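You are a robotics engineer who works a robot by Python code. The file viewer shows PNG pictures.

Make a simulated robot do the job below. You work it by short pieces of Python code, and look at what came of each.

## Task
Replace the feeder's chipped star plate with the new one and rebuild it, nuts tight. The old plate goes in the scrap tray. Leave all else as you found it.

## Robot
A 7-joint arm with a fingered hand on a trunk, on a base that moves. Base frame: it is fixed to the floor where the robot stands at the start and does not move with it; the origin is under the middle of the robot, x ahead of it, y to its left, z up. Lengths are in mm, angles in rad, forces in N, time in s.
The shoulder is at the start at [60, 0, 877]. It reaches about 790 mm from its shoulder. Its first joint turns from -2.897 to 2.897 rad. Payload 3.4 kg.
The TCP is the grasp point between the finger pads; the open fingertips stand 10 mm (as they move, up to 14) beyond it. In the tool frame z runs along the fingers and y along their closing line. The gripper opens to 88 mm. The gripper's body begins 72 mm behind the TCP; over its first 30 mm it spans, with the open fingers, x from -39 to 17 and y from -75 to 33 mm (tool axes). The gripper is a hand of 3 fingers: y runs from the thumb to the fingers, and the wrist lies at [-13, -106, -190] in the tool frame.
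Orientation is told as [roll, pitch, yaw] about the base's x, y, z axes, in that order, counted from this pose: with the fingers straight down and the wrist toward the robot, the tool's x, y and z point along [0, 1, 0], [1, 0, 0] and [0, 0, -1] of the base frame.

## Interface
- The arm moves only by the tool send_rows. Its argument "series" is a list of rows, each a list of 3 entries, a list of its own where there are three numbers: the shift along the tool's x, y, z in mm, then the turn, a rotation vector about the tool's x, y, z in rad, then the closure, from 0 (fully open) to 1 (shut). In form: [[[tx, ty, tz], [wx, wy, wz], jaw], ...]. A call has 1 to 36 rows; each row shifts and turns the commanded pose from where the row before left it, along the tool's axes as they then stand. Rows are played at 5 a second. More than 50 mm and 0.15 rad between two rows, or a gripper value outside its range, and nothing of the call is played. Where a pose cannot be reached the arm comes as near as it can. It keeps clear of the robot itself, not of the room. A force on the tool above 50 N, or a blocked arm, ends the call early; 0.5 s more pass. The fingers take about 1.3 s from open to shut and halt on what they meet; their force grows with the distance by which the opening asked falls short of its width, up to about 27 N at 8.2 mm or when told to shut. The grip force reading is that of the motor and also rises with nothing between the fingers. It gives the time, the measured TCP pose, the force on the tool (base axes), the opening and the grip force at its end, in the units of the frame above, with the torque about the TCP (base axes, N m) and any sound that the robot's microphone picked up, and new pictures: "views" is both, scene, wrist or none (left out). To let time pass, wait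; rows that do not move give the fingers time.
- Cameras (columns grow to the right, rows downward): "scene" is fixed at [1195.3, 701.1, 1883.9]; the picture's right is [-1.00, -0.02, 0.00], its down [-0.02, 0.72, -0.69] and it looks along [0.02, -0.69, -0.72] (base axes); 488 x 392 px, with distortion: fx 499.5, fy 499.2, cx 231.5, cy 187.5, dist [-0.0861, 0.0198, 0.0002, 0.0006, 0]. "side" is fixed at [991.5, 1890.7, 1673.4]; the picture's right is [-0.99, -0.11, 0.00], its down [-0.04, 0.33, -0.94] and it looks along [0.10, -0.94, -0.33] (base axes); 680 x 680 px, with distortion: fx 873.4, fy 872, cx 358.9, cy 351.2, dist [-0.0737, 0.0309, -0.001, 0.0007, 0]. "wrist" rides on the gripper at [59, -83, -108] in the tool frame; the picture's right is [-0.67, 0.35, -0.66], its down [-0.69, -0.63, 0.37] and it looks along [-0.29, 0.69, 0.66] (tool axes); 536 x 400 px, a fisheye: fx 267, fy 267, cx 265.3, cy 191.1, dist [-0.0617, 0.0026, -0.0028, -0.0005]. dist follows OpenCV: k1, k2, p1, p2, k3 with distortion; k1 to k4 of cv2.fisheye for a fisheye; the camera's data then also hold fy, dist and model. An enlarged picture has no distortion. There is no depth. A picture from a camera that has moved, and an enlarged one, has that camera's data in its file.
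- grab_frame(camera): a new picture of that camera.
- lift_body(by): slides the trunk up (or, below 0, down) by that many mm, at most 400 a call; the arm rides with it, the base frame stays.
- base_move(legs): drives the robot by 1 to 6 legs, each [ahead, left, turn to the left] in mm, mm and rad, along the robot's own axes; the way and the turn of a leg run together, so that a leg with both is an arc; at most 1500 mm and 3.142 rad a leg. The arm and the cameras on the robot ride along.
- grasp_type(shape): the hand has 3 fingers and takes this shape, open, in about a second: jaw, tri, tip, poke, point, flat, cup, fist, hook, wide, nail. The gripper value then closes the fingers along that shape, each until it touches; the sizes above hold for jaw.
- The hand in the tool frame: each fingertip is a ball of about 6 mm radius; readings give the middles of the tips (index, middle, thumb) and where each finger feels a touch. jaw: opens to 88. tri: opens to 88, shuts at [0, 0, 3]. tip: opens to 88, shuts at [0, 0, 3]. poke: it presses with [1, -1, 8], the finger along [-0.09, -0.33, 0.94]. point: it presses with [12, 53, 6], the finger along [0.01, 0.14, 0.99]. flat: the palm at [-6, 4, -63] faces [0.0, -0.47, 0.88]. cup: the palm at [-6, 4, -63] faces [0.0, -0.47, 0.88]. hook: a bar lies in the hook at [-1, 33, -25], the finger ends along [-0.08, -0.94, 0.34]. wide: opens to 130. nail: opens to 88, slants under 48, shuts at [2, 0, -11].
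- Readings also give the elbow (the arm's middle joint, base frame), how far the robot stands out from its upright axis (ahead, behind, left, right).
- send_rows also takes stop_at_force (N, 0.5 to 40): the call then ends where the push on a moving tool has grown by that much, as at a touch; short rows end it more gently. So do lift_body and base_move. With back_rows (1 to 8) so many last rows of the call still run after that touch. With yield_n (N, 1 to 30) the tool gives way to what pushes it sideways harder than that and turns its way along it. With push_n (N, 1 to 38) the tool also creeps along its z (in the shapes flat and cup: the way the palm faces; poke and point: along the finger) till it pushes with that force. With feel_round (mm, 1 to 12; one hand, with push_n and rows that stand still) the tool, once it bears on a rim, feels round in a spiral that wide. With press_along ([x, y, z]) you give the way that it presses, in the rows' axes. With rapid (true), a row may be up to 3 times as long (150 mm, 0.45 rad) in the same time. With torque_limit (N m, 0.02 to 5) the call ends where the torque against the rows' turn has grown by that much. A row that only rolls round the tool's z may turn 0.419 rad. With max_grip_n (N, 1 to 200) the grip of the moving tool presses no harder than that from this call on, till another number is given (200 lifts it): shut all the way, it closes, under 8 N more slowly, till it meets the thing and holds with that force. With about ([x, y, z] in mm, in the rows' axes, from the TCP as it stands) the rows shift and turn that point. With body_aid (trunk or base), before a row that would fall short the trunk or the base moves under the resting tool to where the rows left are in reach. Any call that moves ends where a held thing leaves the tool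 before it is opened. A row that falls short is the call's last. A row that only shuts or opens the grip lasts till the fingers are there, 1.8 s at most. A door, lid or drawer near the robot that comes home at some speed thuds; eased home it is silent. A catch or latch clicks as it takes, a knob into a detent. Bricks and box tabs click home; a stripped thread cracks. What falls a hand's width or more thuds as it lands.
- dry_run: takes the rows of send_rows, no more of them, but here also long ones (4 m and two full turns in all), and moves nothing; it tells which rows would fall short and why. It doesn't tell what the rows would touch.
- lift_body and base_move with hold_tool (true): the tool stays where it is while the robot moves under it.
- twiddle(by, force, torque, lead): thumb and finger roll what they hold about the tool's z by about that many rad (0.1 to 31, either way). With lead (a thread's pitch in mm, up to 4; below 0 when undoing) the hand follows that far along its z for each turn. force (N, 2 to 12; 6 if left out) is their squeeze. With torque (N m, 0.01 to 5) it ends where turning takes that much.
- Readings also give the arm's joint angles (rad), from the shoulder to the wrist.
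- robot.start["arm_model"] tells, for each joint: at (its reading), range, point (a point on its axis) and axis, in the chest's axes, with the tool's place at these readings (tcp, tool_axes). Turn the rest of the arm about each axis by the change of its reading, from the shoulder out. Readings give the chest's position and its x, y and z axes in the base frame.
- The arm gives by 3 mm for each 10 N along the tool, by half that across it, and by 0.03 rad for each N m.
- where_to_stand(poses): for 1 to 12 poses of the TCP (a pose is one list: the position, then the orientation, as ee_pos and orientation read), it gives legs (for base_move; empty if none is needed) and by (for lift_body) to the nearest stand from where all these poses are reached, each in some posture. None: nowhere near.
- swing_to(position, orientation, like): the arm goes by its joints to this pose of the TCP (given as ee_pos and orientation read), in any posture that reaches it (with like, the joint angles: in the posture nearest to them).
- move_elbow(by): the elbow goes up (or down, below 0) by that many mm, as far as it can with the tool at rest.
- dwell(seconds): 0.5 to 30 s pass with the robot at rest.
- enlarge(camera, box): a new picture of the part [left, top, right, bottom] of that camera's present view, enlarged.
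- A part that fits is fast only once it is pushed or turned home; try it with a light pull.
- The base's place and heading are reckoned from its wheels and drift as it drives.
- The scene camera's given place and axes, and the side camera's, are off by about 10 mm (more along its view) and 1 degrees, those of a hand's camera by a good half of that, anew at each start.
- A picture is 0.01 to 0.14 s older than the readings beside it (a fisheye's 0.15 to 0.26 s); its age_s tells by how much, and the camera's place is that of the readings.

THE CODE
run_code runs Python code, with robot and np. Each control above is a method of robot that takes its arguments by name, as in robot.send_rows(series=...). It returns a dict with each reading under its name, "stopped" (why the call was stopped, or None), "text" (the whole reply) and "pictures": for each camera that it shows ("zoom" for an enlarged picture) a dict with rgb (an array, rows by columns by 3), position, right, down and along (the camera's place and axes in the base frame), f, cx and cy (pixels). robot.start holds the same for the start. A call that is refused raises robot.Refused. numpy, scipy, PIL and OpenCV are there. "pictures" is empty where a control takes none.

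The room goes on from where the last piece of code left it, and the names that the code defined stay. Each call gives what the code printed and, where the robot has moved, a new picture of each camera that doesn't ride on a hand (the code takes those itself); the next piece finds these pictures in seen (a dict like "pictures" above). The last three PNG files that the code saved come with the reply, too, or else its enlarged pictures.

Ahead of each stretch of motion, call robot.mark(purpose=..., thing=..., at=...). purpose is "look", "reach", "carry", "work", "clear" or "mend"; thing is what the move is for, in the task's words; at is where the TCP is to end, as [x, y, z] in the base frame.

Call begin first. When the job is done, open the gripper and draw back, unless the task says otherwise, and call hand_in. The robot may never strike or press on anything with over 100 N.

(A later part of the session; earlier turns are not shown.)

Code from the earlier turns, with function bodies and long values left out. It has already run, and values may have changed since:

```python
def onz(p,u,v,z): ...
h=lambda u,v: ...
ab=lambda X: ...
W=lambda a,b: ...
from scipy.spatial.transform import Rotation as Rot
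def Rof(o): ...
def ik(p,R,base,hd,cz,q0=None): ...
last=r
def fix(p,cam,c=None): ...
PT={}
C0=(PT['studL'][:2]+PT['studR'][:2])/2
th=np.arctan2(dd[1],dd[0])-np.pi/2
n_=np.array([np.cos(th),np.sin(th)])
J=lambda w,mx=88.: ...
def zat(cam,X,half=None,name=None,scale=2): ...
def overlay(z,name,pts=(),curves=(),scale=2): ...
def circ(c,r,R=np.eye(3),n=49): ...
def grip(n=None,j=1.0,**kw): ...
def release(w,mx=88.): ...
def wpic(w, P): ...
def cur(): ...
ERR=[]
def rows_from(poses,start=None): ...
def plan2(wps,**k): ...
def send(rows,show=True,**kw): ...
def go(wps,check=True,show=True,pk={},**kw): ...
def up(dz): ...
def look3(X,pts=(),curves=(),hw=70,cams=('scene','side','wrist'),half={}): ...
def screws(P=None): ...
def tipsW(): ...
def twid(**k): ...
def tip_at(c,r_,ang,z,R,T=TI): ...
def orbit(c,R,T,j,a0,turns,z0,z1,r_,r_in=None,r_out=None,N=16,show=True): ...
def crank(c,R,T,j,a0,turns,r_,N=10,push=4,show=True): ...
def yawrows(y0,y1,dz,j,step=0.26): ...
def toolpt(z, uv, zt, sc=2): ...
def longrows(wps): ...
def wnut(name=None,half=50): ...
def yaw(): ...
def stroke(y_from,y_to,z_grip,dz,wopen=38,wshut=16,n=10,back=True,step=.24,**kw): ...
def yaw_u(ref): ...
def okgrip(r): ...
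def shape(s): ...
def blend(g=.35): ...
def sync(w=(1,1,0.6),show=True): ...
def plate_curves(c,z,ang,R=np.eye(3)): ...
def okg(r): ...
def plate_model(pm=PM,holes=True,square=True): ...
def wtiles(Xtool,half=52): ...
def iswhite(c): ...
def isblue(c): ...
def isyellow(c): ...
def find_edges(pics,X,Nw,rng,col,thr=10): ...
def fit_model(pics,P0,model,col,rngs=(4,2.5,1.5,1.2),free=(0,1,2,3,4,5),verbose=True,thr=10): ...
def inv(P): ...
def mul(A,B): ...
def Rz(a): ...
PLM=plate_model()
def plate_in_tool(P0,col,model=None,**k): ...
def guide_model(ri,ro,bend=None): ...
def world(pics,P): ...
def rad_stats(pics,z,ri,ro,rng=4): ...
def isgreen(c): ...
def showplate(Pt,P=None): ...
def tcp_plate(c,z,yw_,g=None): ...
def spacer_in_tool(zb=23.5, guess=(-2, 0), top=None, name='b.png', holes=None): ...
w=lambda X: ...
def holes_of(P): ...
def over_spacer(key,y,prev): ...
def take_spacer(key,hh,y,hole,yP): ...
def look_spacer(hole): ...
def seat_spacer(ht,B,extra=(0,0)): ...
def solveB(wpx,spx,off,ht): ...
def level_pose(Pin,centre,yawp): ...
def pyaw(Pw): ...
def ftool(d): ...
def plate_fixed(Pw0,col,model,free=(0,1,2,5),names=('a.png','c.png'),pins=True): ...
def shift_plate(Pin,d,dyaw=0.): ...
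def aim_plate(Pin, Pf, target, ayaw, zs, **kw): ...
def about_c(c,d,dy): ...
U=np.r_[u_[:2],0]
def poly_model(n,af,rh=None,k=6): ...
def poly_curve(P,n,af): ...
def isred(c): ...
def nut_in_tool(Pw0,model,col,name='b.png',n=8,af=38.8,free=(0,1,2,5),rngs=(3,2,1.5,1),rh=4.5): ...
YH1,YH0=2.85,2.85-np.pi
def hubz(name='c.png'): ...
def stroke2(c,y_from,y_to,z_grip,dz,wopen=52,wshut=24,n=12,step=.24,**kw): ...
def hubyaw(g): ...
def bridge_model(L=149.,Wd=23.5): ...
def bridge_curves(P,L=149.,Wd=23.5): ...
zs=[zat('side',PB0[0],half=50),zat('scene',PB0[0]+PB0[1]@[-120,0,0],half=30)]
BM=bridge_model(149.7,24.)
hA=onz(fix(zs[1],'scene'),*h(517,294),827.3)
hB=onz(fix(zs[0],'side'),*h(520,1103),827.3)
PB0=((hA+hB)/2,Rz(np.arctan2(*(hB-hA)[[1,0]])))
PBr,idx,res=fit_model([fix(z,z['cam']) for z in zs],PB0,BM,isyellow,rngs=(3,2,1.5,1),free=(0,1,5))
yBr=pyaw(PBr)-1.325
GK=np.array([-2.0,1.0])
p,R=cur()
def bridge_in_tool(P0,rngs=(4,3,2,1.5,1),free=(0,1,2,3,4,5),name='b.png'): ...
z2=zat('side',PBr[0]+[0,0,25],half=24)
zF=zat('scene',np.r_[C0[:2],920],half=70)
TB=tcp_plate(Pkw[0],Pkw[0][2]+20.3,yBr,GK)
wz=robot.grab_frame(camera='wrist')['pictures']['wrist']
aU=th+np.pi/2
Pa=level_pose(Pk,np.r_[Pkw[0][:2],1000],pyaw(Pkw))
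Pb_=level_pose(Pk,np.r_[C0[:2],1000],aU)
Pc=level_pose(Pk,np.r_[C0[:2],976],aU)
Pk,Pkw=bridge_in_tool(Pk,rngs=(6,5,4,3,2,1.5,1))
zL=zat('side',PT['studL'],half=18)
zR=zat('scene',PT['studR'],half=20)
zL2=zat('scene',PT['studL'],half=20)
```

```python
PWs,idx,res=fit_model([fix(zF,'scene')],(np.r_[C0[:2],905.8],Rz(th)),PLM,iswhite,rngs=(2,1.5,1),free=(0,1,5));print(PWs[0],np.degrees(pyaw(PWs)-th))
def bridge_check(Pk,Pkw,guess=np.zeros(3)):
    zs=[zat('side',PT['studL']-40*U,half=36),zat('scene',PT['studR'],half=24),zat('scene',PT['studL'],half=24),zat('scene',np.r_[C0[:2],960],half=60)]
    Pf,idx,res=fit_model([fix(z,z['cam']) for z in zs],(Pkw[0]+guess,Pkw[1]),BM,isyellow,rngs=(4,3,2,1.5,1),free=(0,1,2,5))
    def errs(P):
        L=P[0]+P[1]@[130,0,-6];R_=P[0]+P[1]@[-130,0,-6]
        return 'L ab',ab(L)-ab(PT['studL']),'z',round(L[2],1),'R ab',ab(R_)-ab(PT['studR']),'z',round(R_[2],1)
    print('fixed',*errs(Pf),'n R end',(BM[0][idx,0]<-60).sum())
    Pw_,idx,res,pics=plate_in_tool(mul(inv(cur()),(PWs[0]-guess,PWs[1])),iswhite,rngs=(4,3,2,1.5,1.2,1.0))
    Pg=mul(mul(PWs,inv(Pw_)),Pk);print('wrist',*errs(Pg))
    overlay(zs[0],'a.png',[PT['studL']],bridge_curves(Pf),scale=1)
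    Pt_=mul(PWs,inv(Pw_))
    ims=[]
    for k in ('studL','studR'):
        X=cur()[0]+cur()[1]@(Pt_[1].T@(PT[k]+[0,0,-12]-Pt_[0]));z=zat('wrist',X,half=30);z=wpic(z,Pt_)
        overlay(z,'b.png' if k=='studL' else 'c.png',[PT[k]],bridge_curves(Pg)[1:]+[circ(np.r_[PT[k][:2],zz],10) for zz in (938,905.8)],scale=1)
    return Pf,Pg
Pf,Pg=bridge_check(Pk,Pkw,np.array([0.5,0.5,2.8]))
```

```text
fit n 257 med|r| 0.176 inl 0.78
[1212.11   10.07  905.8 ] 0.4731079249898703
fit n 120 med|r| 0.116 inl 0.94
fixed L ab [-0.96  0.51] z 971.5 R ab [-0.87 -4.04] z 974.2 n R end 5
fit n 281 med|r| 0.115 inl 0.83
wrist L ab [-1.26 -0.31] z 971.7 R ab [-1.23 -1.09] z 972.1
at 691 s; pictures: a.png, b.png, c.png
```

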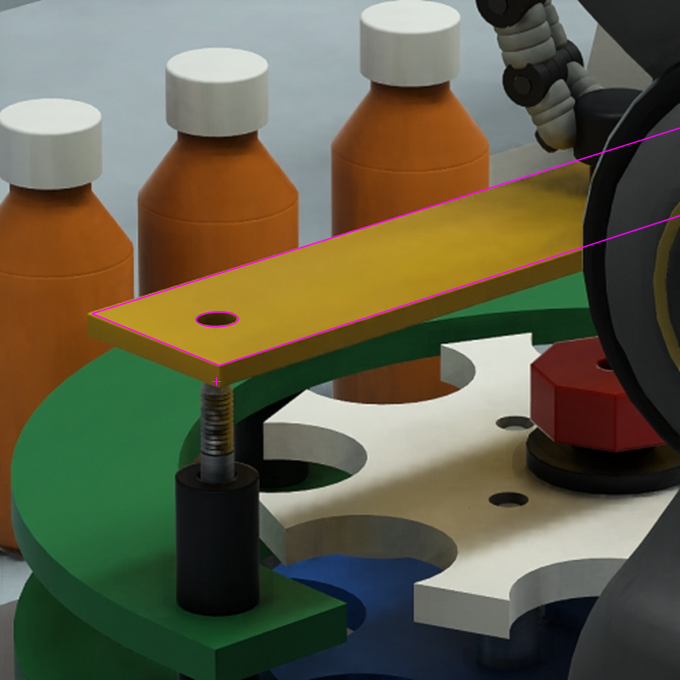

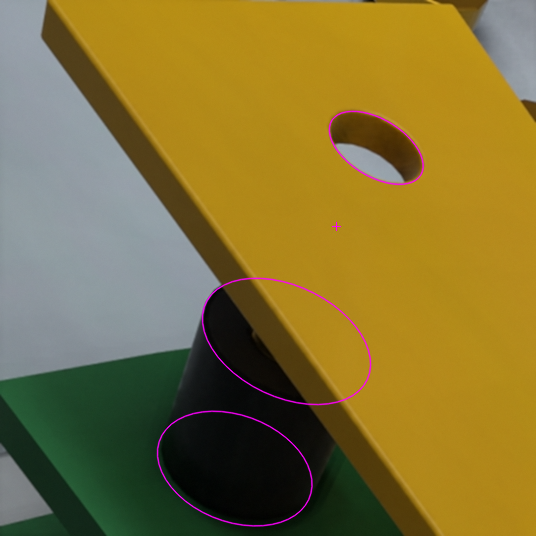

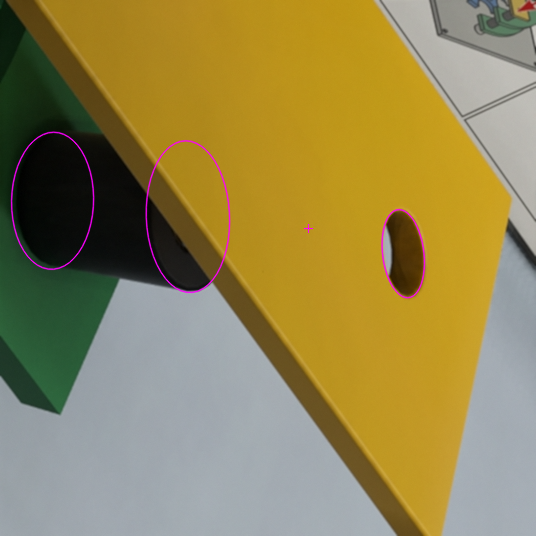

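```python
Nn=np.r_[n_[:2],0]
def move_obj(Pin,d,dyaw,dzs,tilt=None,**kw):
    Pw=mul(cur(),Pin);out=[]
    for dz in dzs:
        Rr=Rz(dyaw)@(np.eye(3) if tilt is None else Rot.from_rotvec(tilt).as_matrix())@Pw[1]
        out.append(mul((Pw[0]+np.array(d,float)+[0,0,-dz],Rr),inv(Pin)))
    return send(rows_from([(a,b,1.0) for a,b in out]),**kw)
r=move_obj(Pk,1.15*U+0.55*Nn,0.004,(2,5,7.5))
Pk,Pkw=bridge_in_tool(Pk,rngs=(3,2,1.5,1))
Pf,Pg=bridge_check(Pk,Pkw,np.array([0.5,0.5,2.3]))
```

```text
t 691.6 cmd [1213.67   12.87  988.98] read-cmd [-0.17 -0.67  2.02] [ 8. -2.  4.] F [0.4, 0.0, -2.6] M [0.02, 0.0, 0.02] w 12.3 gf 13.8
    touch: [[2.5, 9.4, 4.2], [-7.5, 9.6, 3.1], [-0.7, -10.9, 2.7]]
fit n 161 med|r| 0.067 inl 0.91
in tool [-2.74 -0.6  20.73] | world [1212.32   10.46  968.25] tilt deg (along,across) [-0.41  0.83] yaw 0.8793 ends n 55 37
fit n 142 med|r| 0.112 inl 0.98
fixed L ab [ 0.23 -0.51] z 964.4 R ab [ 0.28 -2.51] z 966.3 n R end 4
fit n 262 med|r| 0.126 inl 0.85
wrist L ab [ 0.27 -0.9 ] z 965.5 R ab [0.31 0.47] z 965.3
at 692 s; pictures: scene, side, a.png, b.png, c.png
```

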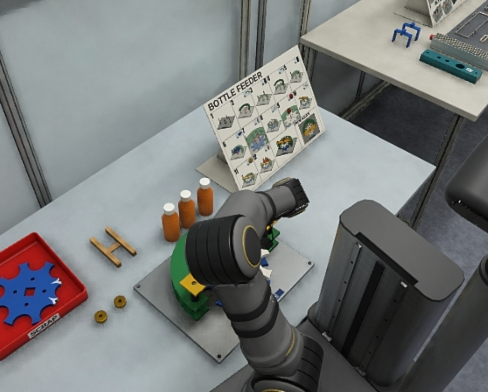

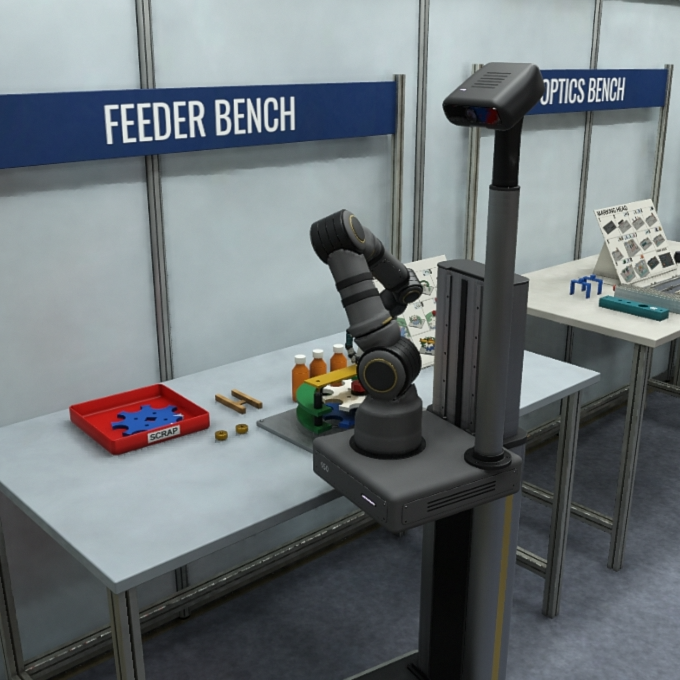

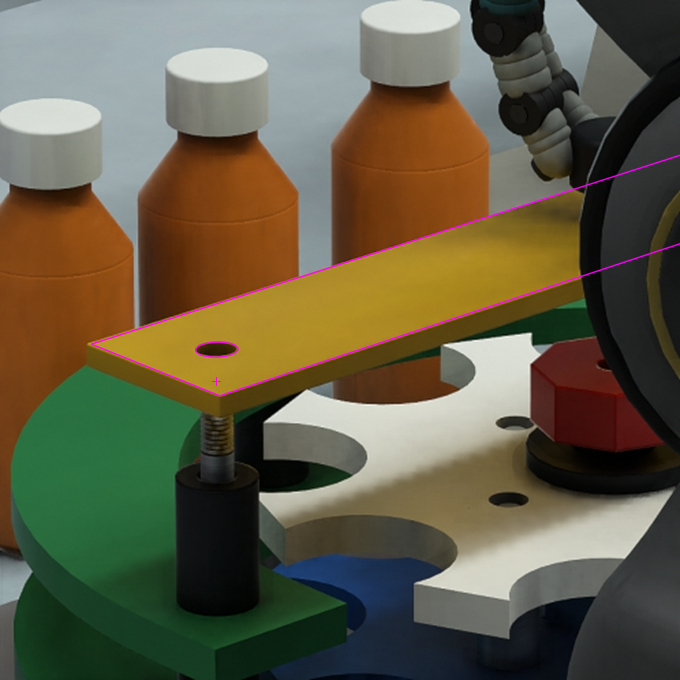

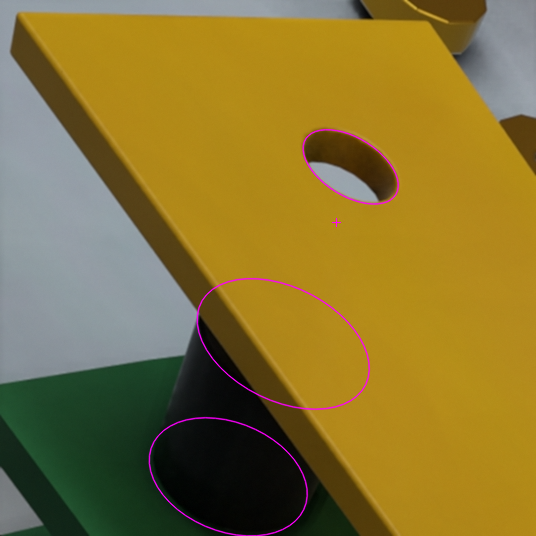

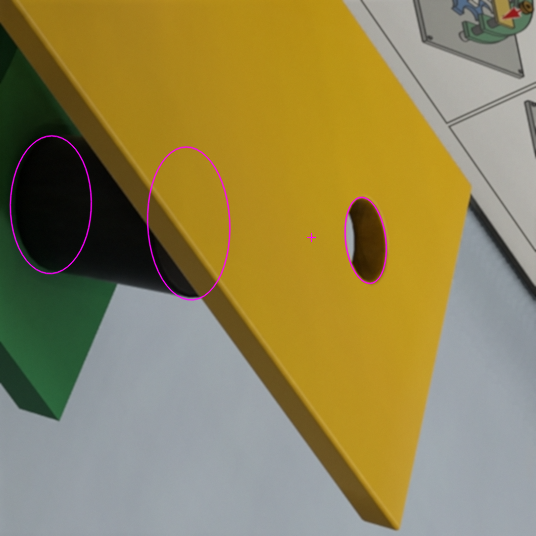

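```python
r=move_obj(Pk,-0.2*U+0.3*Nn,-0.003,(1.5,3.5,5.5,8,10.5,13),stop_at_force=1.8)
Pk,Pkw=bridge_in_tool(Pk,rngs=(6,5,4,3,2,1.5,1))
Pf,Pg=bridge_check(Pk,Pkw,np.array([0.5,0.5,2.3]))
```

```text
t 693.3 cmd [1213.78   12.52  975.98] read-cmd [-0.98 -0.02  1.12] [ 8. -2.  7.] F [0.5, -0.6, -2.4] M [-0.02, 0.03, 0.04] w 12.3 gf 13.8
    touch: [[2.7, 9.2, 3.7], [-8.2, 8.8, 2.6], [-1.1, -10.7, 3.7]]
fit n 150 med|r| 0.073 inl 0.92
in tool [-2.64 -0.53 20.77] | world [1212.52   10.18  955.21] tilt deg (along,across) [-0.33  0.83] yaw 0.8747 ends n 47 33
fit n 133 med|r| 0.108 inl 0.92
fixed L ab [-0.01 -0.8 ] z 951.1 R ab [ 0.04 -3.39] z 952.6 n R end 3
fit n 255 med|r| 0.109 inl 0.87
wrist L ab [ 0.19 -0.7 ] z 951.4 R ab [0.23 0.4 ] z 950.6
at 693 s; pictures: scene, side, a.png, b.png, c.png
```

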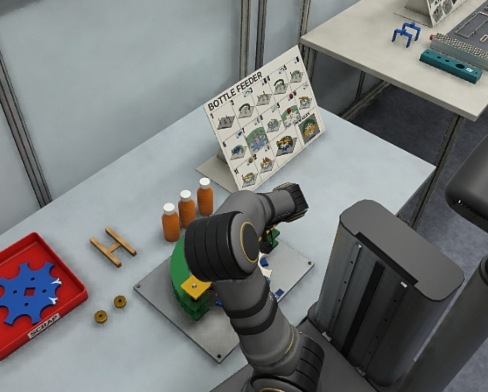

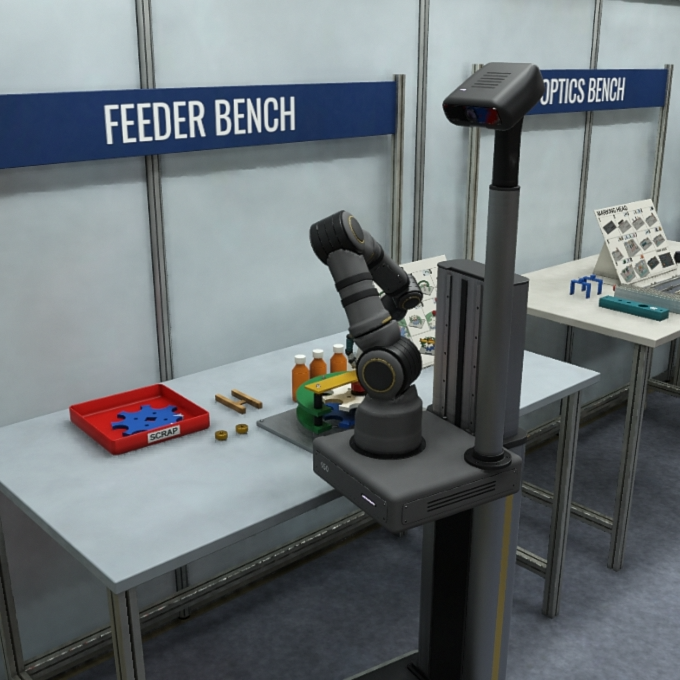

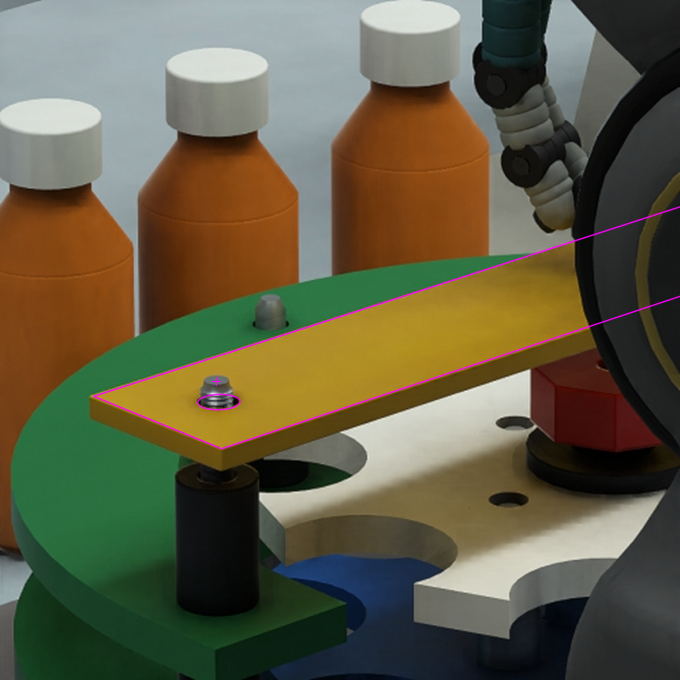

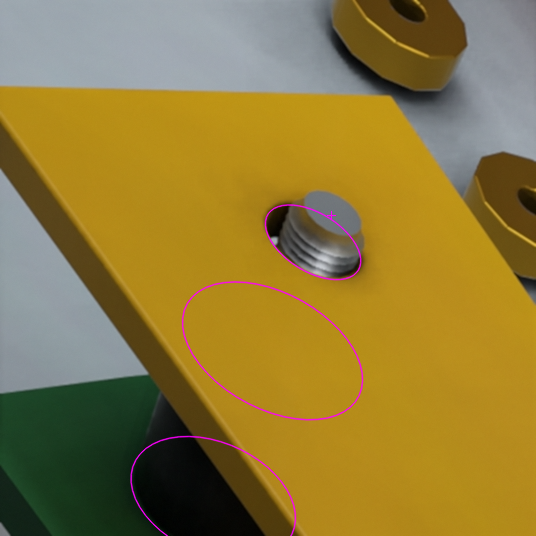

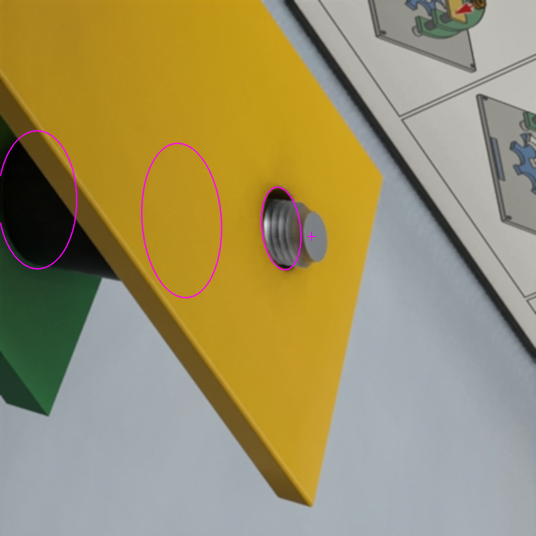

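```python
r=move_obj(Pk,0.2*Nn,0.0,(3,6,9,11.5,13.2,14.2),stop_at_force=3)
Pk,Pkw=bridge_in_tool(Pk,rngs=(4,3,2,1.5,1))
Pf,Pg=bridge_check(Pk,Pkw,np.array([0.5,0.5,1.5]))
sc=seen['scene'] if 'scene' in seen else None
sc=fix(robot.grab_frame(camera='scene')['pictures']['scene'],'scene');sd=fix(robot.start['pictures']['side'],'side')
print('card foot',ab(onz(sc,243,197,821)),ab(onz(sc,328,146,821)),'top at z1030',ab(onz(sc,204,106,1030)),ab(onz(sc,297,47,1030)))
p,R=cur()
for k,ys in (('studL',(2.85,1.3,-0.29)),('studL',(2.5,1.3,-0.29)),('studR',(2.3,0.8,-0.84)),('studR',(1.8,0.5,-0.84))):
    c=PT[k][:2];wp=[(np.r_[p[:2],1010],yaw(),.5),(np.r_[c,1010],1.0,.5),(np.r_[c,1010],ys[0],.5)]+[(np.r_[c,958],y,.5) for y in ys]
    print(k,ys,robot.dry_run(series=longrows(wp))['text'][:260].replace('\n',' | '))
    q=np.array(last['joint angles'])
    for y in ys[::-1]:
        q,e=ik(np.r_[c,958],Rof([0,0,y]),(1070.6,316.5),0.691,1103,q);print('    ',y,np.round(q,2),round(e,1))
```

```text
t 694.9 cmd [1213.93   12.39  966.73] read-cmd [-1.53 -0.39 -0.03] [ 8. -2.  6.] F [0.2, 0.6, -2.3] M [-0.02, 0.0, -0.01] w 12.3 gf 13.8
    touch: [[2.8, 8.0, 3.5], [-8.1, 9.5, 3.6], [-0.8, -10.6, 3.7]] | stopped in row 6: the force on the tool changed by as much as was asked; the commanded pose now lies on the row's line, as far along as the tool got
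fit n 141 med|r| 0.076 inl 0.86
in tool [-2.38 -0.47 20.61] | world [1212.83   10.27  946.12] tilt deg (along,across) [0.89 0.78] yaw 0.8723 ends n 40 29
fit n 123 med|r| 0.074 inl 0.96
fixed L ab [ 0.18 -0.75] z 944.3 R ab [ 0.25 -1.39] z 940.2 n R end 6
fit n 244 med|r| 0.119 inl 0.85
wrist L ab [ 0.45 -0.75] z 944.1 R ab [ 0.56 -0.67] z 937.9
card foot [-237.55  173.32] [-592.11  118.03] top at z1030 [-276.18  360.24] [-714.24  360.31]
studL (2.85, 1.3, -0.29) every row is in reach | fingertips at the last pose, as now bent (base frame): [[1306.0, 111.0, 955.0], [1304.0, 98.0, 956.0], [1280.0, 114.0, 957.0]]
     -0.29 [ 0.38  0.96 -1.72  2.53 -1.44 -1.42  1.09] 0.0
     1.3 [ 1.83  0.39 -0.    1.91 -2.73 -1.37  0.51] 0.0
     2.85 [ 0.49  0.77 -1.17  1.91 -2.86 -1.44 -0.87] 0.0
studL (2.5, 1.3, -0.29) every row is in reach | fingertips at the last pose, as now bent (base frame): [[1306.0, 111.0, 955.0], [1304.0, 98.0, 956.0], [1280.0, 114.0, 957.0]]
     -0.29 [ 0.38  0.96 -1.72  2.53 -1.44 -1.42  1.09] 0.0
     1.3 [ 1.83  0.39 -0.    1.91 -2.73 -1.37  0.51] 0.0
     2.5 [ 0.75  0.67 -0.96  1.83 -2.86 -1.53 -0.54] 0.0
studR (2.3, 0.8, -0.84) would fall short: row 3, 4, 5 (row 3: joint 5, 6 at its end (1 is at the shoulder); short by 0.0 mm and 1.1 rad; another posture of the arm reaches the last pose; with body_aid the robot looks for a place from which the rows are in reach) | fingertips at the las
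     -0.84 [ 2.44  0.38 -0.    1.94 -2.19 -0.63  1.49] 0.0
     0.8 [ 2.36  0.93 -0.    1.01 -2.75 -1.72  0.62] 0.0
     2.3 [ 1.64  1.07 -0.87  1.09 -2.86 -1.71 -0.86] 0.0
studR (1.8, 0.5, -0.84) would fall short: row 3, 4 (row 3: joint 5, 6 at its end (1 is at the shoulder); short by 0.0 mm and 0.611 rad; another posture of the arm reaches the last pose; with body_aid the robot looks for a place from which the rows are in reach) | fingertips at the last
     -0.84 [ 2.44  0.38 -0.    1.94 -2.19 -0.63  1.49] 0.0
     0.5 [ 2.41  0.84 -0.    1.18 -2.64 -1.55  0.8 ] 0.0
     1.8 [ 1.94  1.07 -0.53  0.86 -2.86 -1.92 -0.33] 0.0
at 695 s; pictures: scene, side, a.png, b.png, c.png
```

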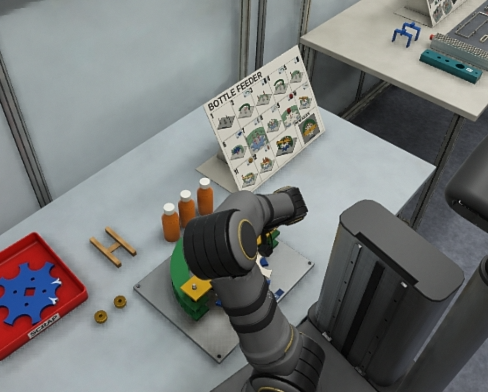

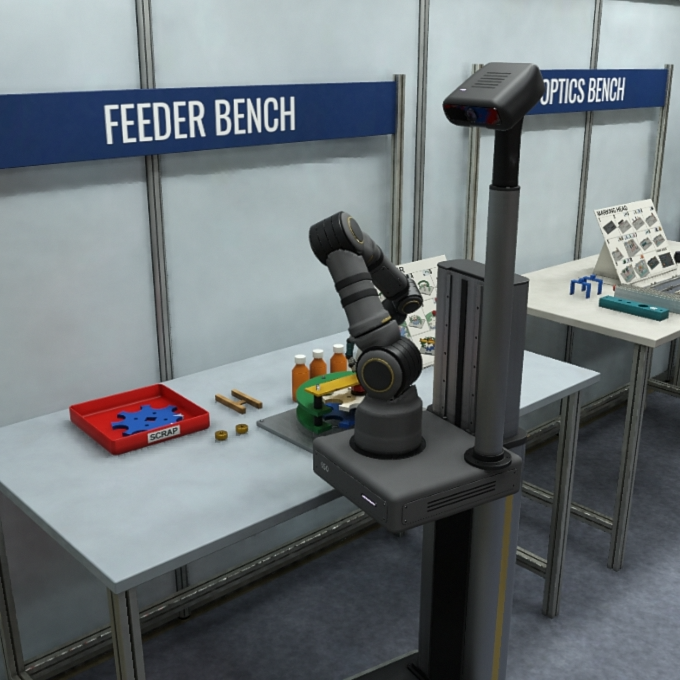

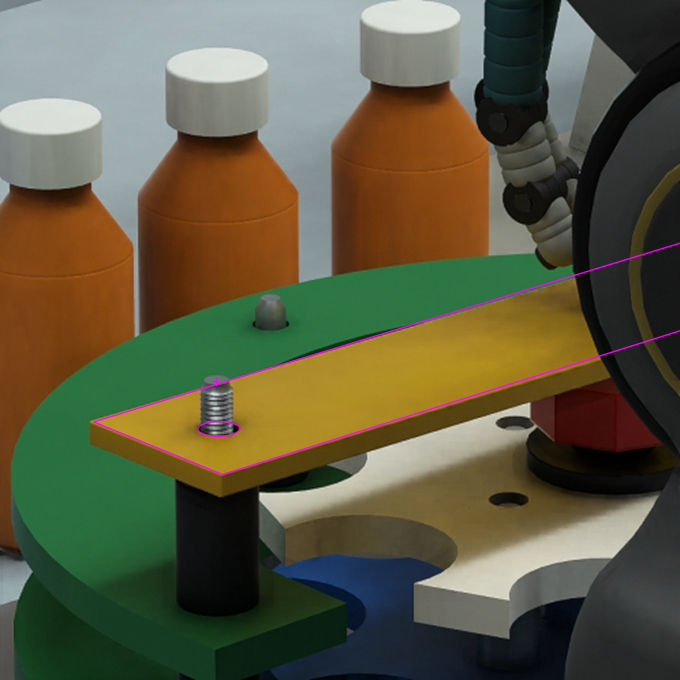

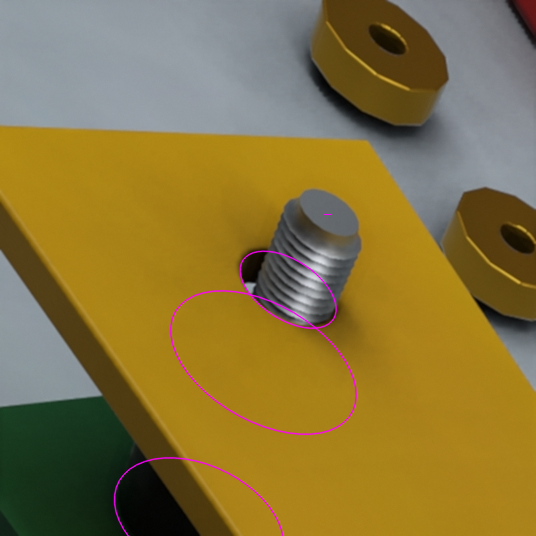

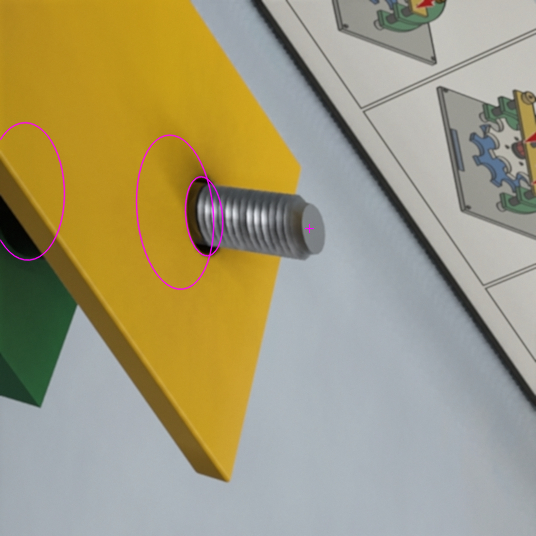

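```python
r=move_obj(Pk,0.8*Nn-0.3*U,-0.001,(1.0,2.2,3.2),tilt=np.radians(-0.9)*np.cross(U,[0,0,1.]),stop_at_force=4)
robot.mark(purpose='clear',thing='bridge',at=[float(x) for x in up(40)])
release(42)
Pk,Pkw=bridge_in_tool(Pk,rngs=(5,4,3,2,1.5,1))
Pf,Pg=bridge_check(Pk,Pkw,np.array([0.5,0.5,1.0]))
```

```text
t 695.7 cmd [1214.56   11.9   963.49] read-cmd [-0.76 -1.2   1.81] [ 2.  3. -2.] F [-1.3, 1.0, -2.1] M [0.02, -0.02, 0.04] w 12.2 gf 13.8
    touch: [[4.1, 8.6, 3.5], [-7.1, 8.4, 2.4], [0.2, -12.4, 3.2]]
fit n 143 med|r| 0.09 inl 0.94
in tool [-1.43 -1.21 19.8 ] | world [1212.98   10.71  943.71] tilt deg (along,across) [-0.19  0.02] yaw 0.8766 ends n 44 30
fit n 134 med|r| 0.114 inl 0.91
fixed L ab [-0.6   0.86] z 937.6 R ab [-0.57  0.54] z 938.4 n R end 4
fit n 258 med|r| 0.111 inl 0.88
wrist L ab [-0.42  1.12] z 937.5 R ab [-0.39  0.57] z 937.7
at 697 s; pictures: scene, side, a.png, b.png, c.png
```

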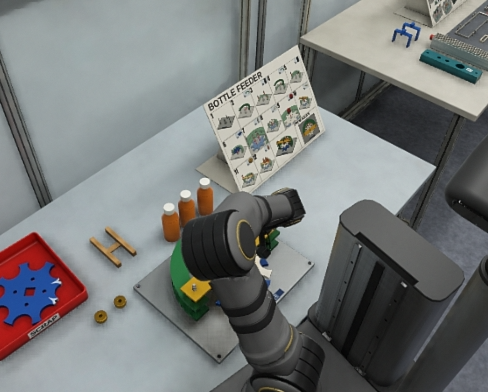

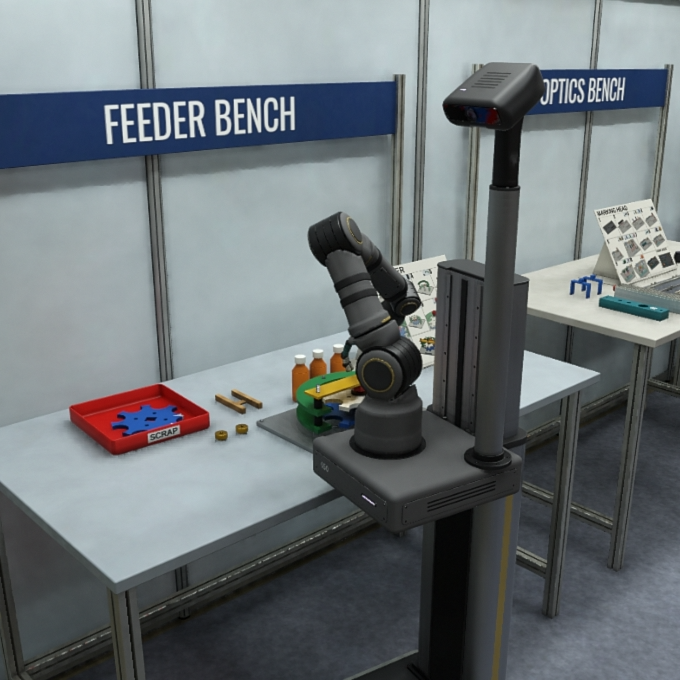

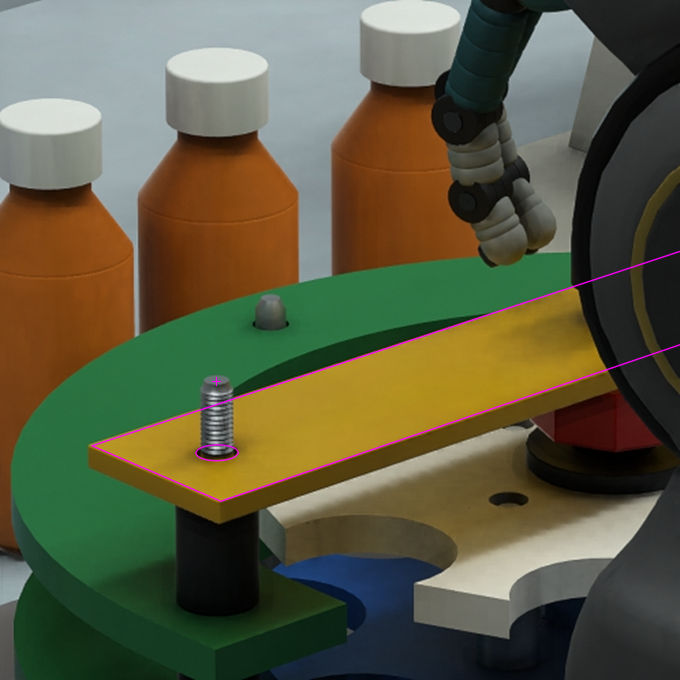

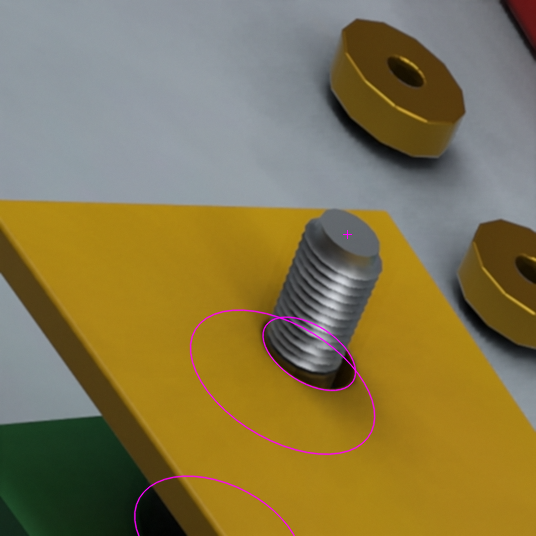

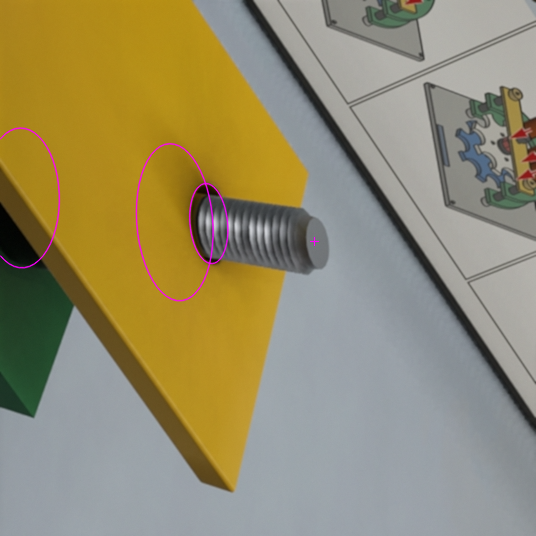

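```python
def isbrass(c): return (c[...,0]>55)&(c[...,2]<c[...,0]*.5)&(c[...,1]>c[...,0]*.55)
NMd=poly_model(12,28.0,4.3,k=3);NUT={}
for k,c in (('L',W(228,160)),('R',W(285,160))):
    zs=[zat('scene',np.r_[c[:2],837],half=14),zat('side',np.r_[c[:2],837],half=14)];ps=[fix(z,z['cam']) for z in zs];best=None
    for a in np.radians([0,10,20]):
        P,idx,res=fit_model(ps,(np.r_[c[:2],837.],Rz(a)),NMd,isbrass,rngs=(3,2,1.5,1),free=(0,1,2,5),verbose=False);s=np.mean(np.minimum(np.abs(res),.5))
        if best is None or s<best[0]: best=(s,P)
    P=best[1];NUT[k]=P;print(k,P[0],pyaw(P),best[0])
    overlay(zs[0],'a.png' if k=='L' else 'c.png',[P[0]],[poly_curve(P,12,28),circ(P[0],4.3)],scale=1)
    if k=='L': overlay(zs[1],'b.png',[P[0]],[poly_curve(P,12,28),circ(P[0],4.3)],scale=1)
```

```text
L [1481.12   83.58  836.49] 0.009132262518673473 0.19556370096488826
R [1519.02  125.91  836.42] -0.1603458459012941 0.1937311515770313
at 697 s; pictures: a.png, b.png, c.png
```

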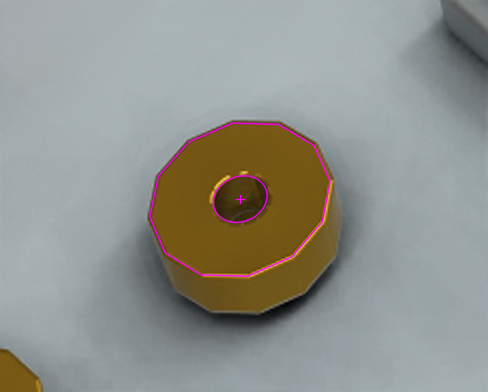

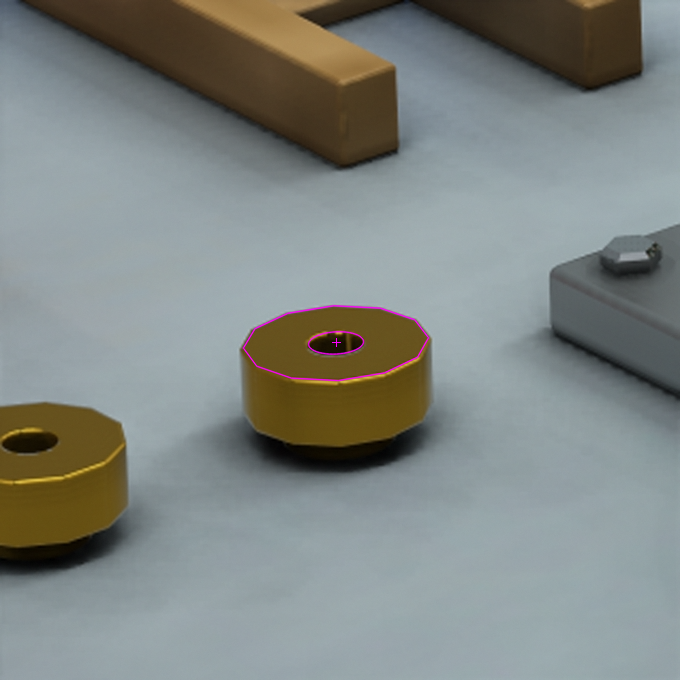

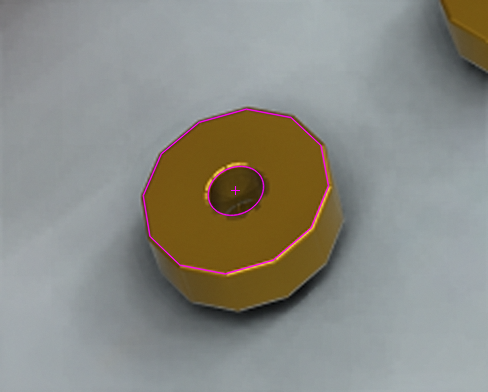

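```python
GN=np.array([-1.2,0.0])
yL=pyaw(NUT['L'])+np.pi/2;TL=tcp_plate(NUT['L'][0],834.0,yL,GN);sync();p,R=cur()
robot.mark(purpose='reach',thing='brass nut',at=[float(x) for x in TL])
r=go([(np.r_[p[:2],1008],yaw()+0.1,J(42)),(np.r_[W(150,80)[:2],1008],1.0,J(44)),(np.r_[TL[:2],960],yL,J(44)),(np.r_[TL[:2],853],yL,J(44))],pk=dict(v=42,rad=30,w=0.14))
print(last['joint angles'])
Pn_=nut_in_tool((NUT['L'][0]-ERR[-1][:3]*[0,0,.5],NUT['L'][1]),NMd,isbrass,n=12,af=28,rh=4.3,free=(0,1,5))
z2=zat('side',NUT['L'][0]+[0,0,10],half=24);overlay(z2,'a.png',[cur()[0]]+tipsW(),[],scale=1)
```

```text
sync [-0.66 -2.2  -0.69  3.03  4.88 -1.04] [-0.96 -0.58  0.52  1.26  3.26 -3.3 ]
t 701.6 cmd [1479.92   83.57  853.  ] read-cmd [-1.12 -0.07  1.7 ] [ 2. -3.  0.] F [0.1, -0.9, 1.4] M [0.03, 0.01, 0.03] w 43.6 gf 0.1
[1.136, 1.255, -0.698, 0.995, -2.11, -1.7, 0.424]
fit n 40 med|r| 0.237 inl 0.62
nut world [1480.47   83.06  835.64] yaw 0.031 in tool [-0.55 -0.52 17.36] tilt [0. 0.]
at 702 s; pictures: scene, side, b.png, a.png
```

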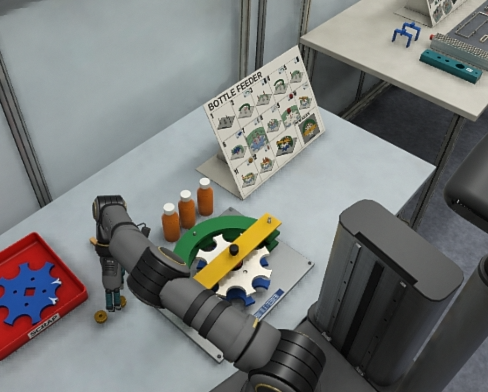

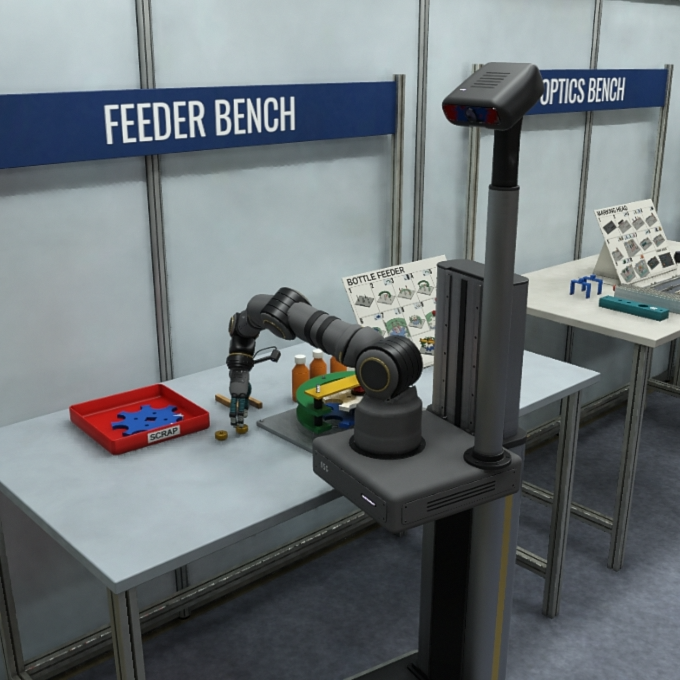

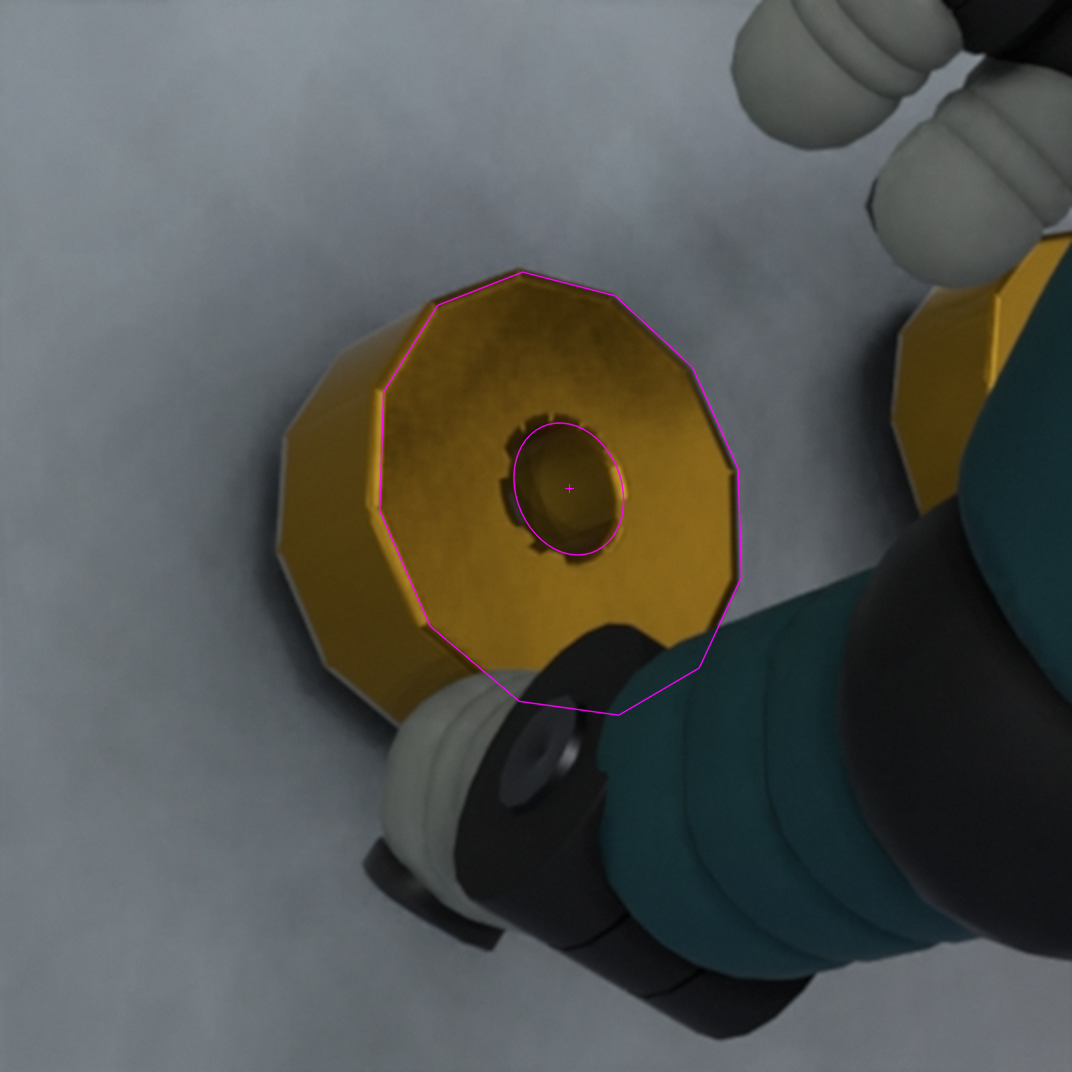

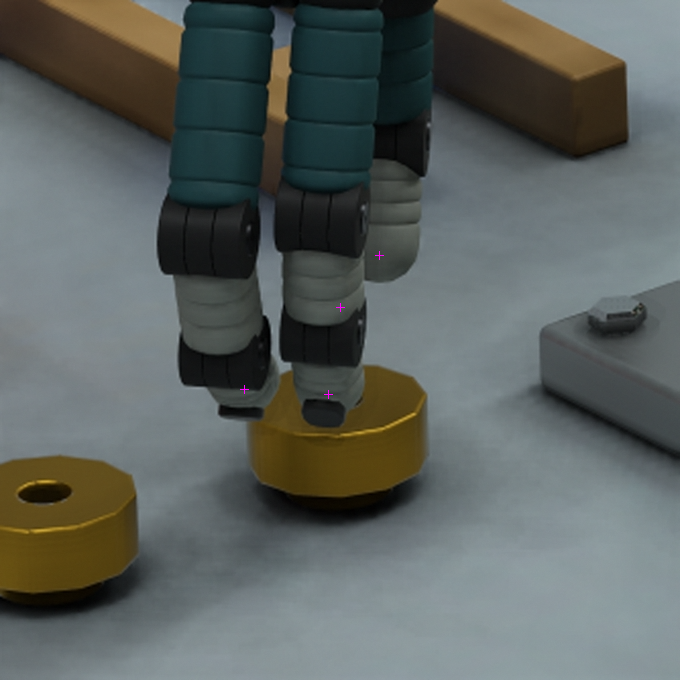

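```python
TL=tcp_plate(Pn_[0],Pn_[0][2]-2.3,yL,GN)
r=go([(np.r_[TL[:2],843],yL,J(42)),(TL,yL,J(40))],pk=dict(v=9))
r=grip(10)
sL=PT['studL'];TS=tcp_plate(sL,981,YH1,GN)
robot.mark(purpose='carry',thing='brass nut',at=[float(sL[0]),float(sL[1]),962.0])
r=go([(np.r_[TL[:2],860],yL,1.0),(np.r_[TL[:2],1012],yL+.45,1.0),(np.r_[TS[:2],1012],YH1,1.0),(TS,YH1,1.0)],pk=dict(v=40,rad=24,w=0.14))
print(last['joint angles'],last['elbow'])
Pn_=nut_in_tool((cur()[0]+[0,0,2.3],Rz(YH1)),NMd,isbrass,n=12,af=28,rh=4.3,free=(0,1,5))
def nut_fixed(Pg,stud,cams=('scene','side')):
    zs=[zat(c,Pg[0]+[0,0,-8],half=16) for c in cams];ps=[fix(z,z['cam']) for z in zs]
    P,idx,res=fit_model(ps,Pg,NMd,isbrass,rngs=(3,2,1.5,1),free=(0,1,2,5) if len(cams)>1 else (0,1,5))
    print('fixed: nut',P[0],'stud-nut',stud[:2]-P[0][:2])
    for z,nm in zip(zs,('a.png','c.png')): overlay(z,nm,[stud],[poly_curve(P,12,28),circ(P[0],4.3),circ(P[0]-[0,0,15.5],8)],scale=1 if z['cam']=='side' else 2)
    return P
Pnf=nut_fixed(Pn_,sL)
```

```text
t 702.6 cmd [1479.27   83.05  833.34] read-cmd [1.33 0.35 1.96] [ 2. -5.  0.] F [0.1, 0.1, 0.7] M [0.0, 0.01, -0.02] w 39.5 gf 0.0
t 703.9 cmd [1479.27   83.05  833.34] read-cmd [1.23 0.35 1.86] [ 2. -5.  0.] F [-1.2, -0.3, 0.0] M [0.01, -0.01, 0.02] w 22.3 gf 9.7
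    mean force: [0.07, 0.03, 0.06] | touch: [[4.7, 13.8, 2.5], [-5.8, 14.7, 3.2], [1.5, -13.2, 3.1]]
   tips [[5.3, 17.1, 3.2], [-8.8, 17.2, 2.8], [0.1, -18.3, 2.0]]
t 707.2 cmd [1294.86  109.46  981.  ] read-cmd [ 0.24  2.14 -0.2 ] [-2. -6. -1.] F [-0.5, 1.0, -0.3] M [0.0, 0.01, 0.0] w 22.3 gf 10.5
    touch: [[4.6, 13.7, 3.7], [-7.0, 14.4, 2.9], [0.1, -13.9, 3.2]]
[0.391, 0.899, -1.372, 1.894, -2.752, -1.539, -1.007] [1323.5, 382.0, 1259.8]
fit n 31 med|r| 0.292 inl 0.55
nut world [1295.53  110.15  983.3 ] yaw 2.861 in tool [-0.85 -0.44 -2.3 ] tilt [0. 0.]
fit n 82 med|r| 0.183 inl 0.71
fixed: nut [1296.09  111.83  982.24] stud-nut [-0.88 -1.22]
at 707 s; pictures: scene, side, b.png, a.png, c.png
```

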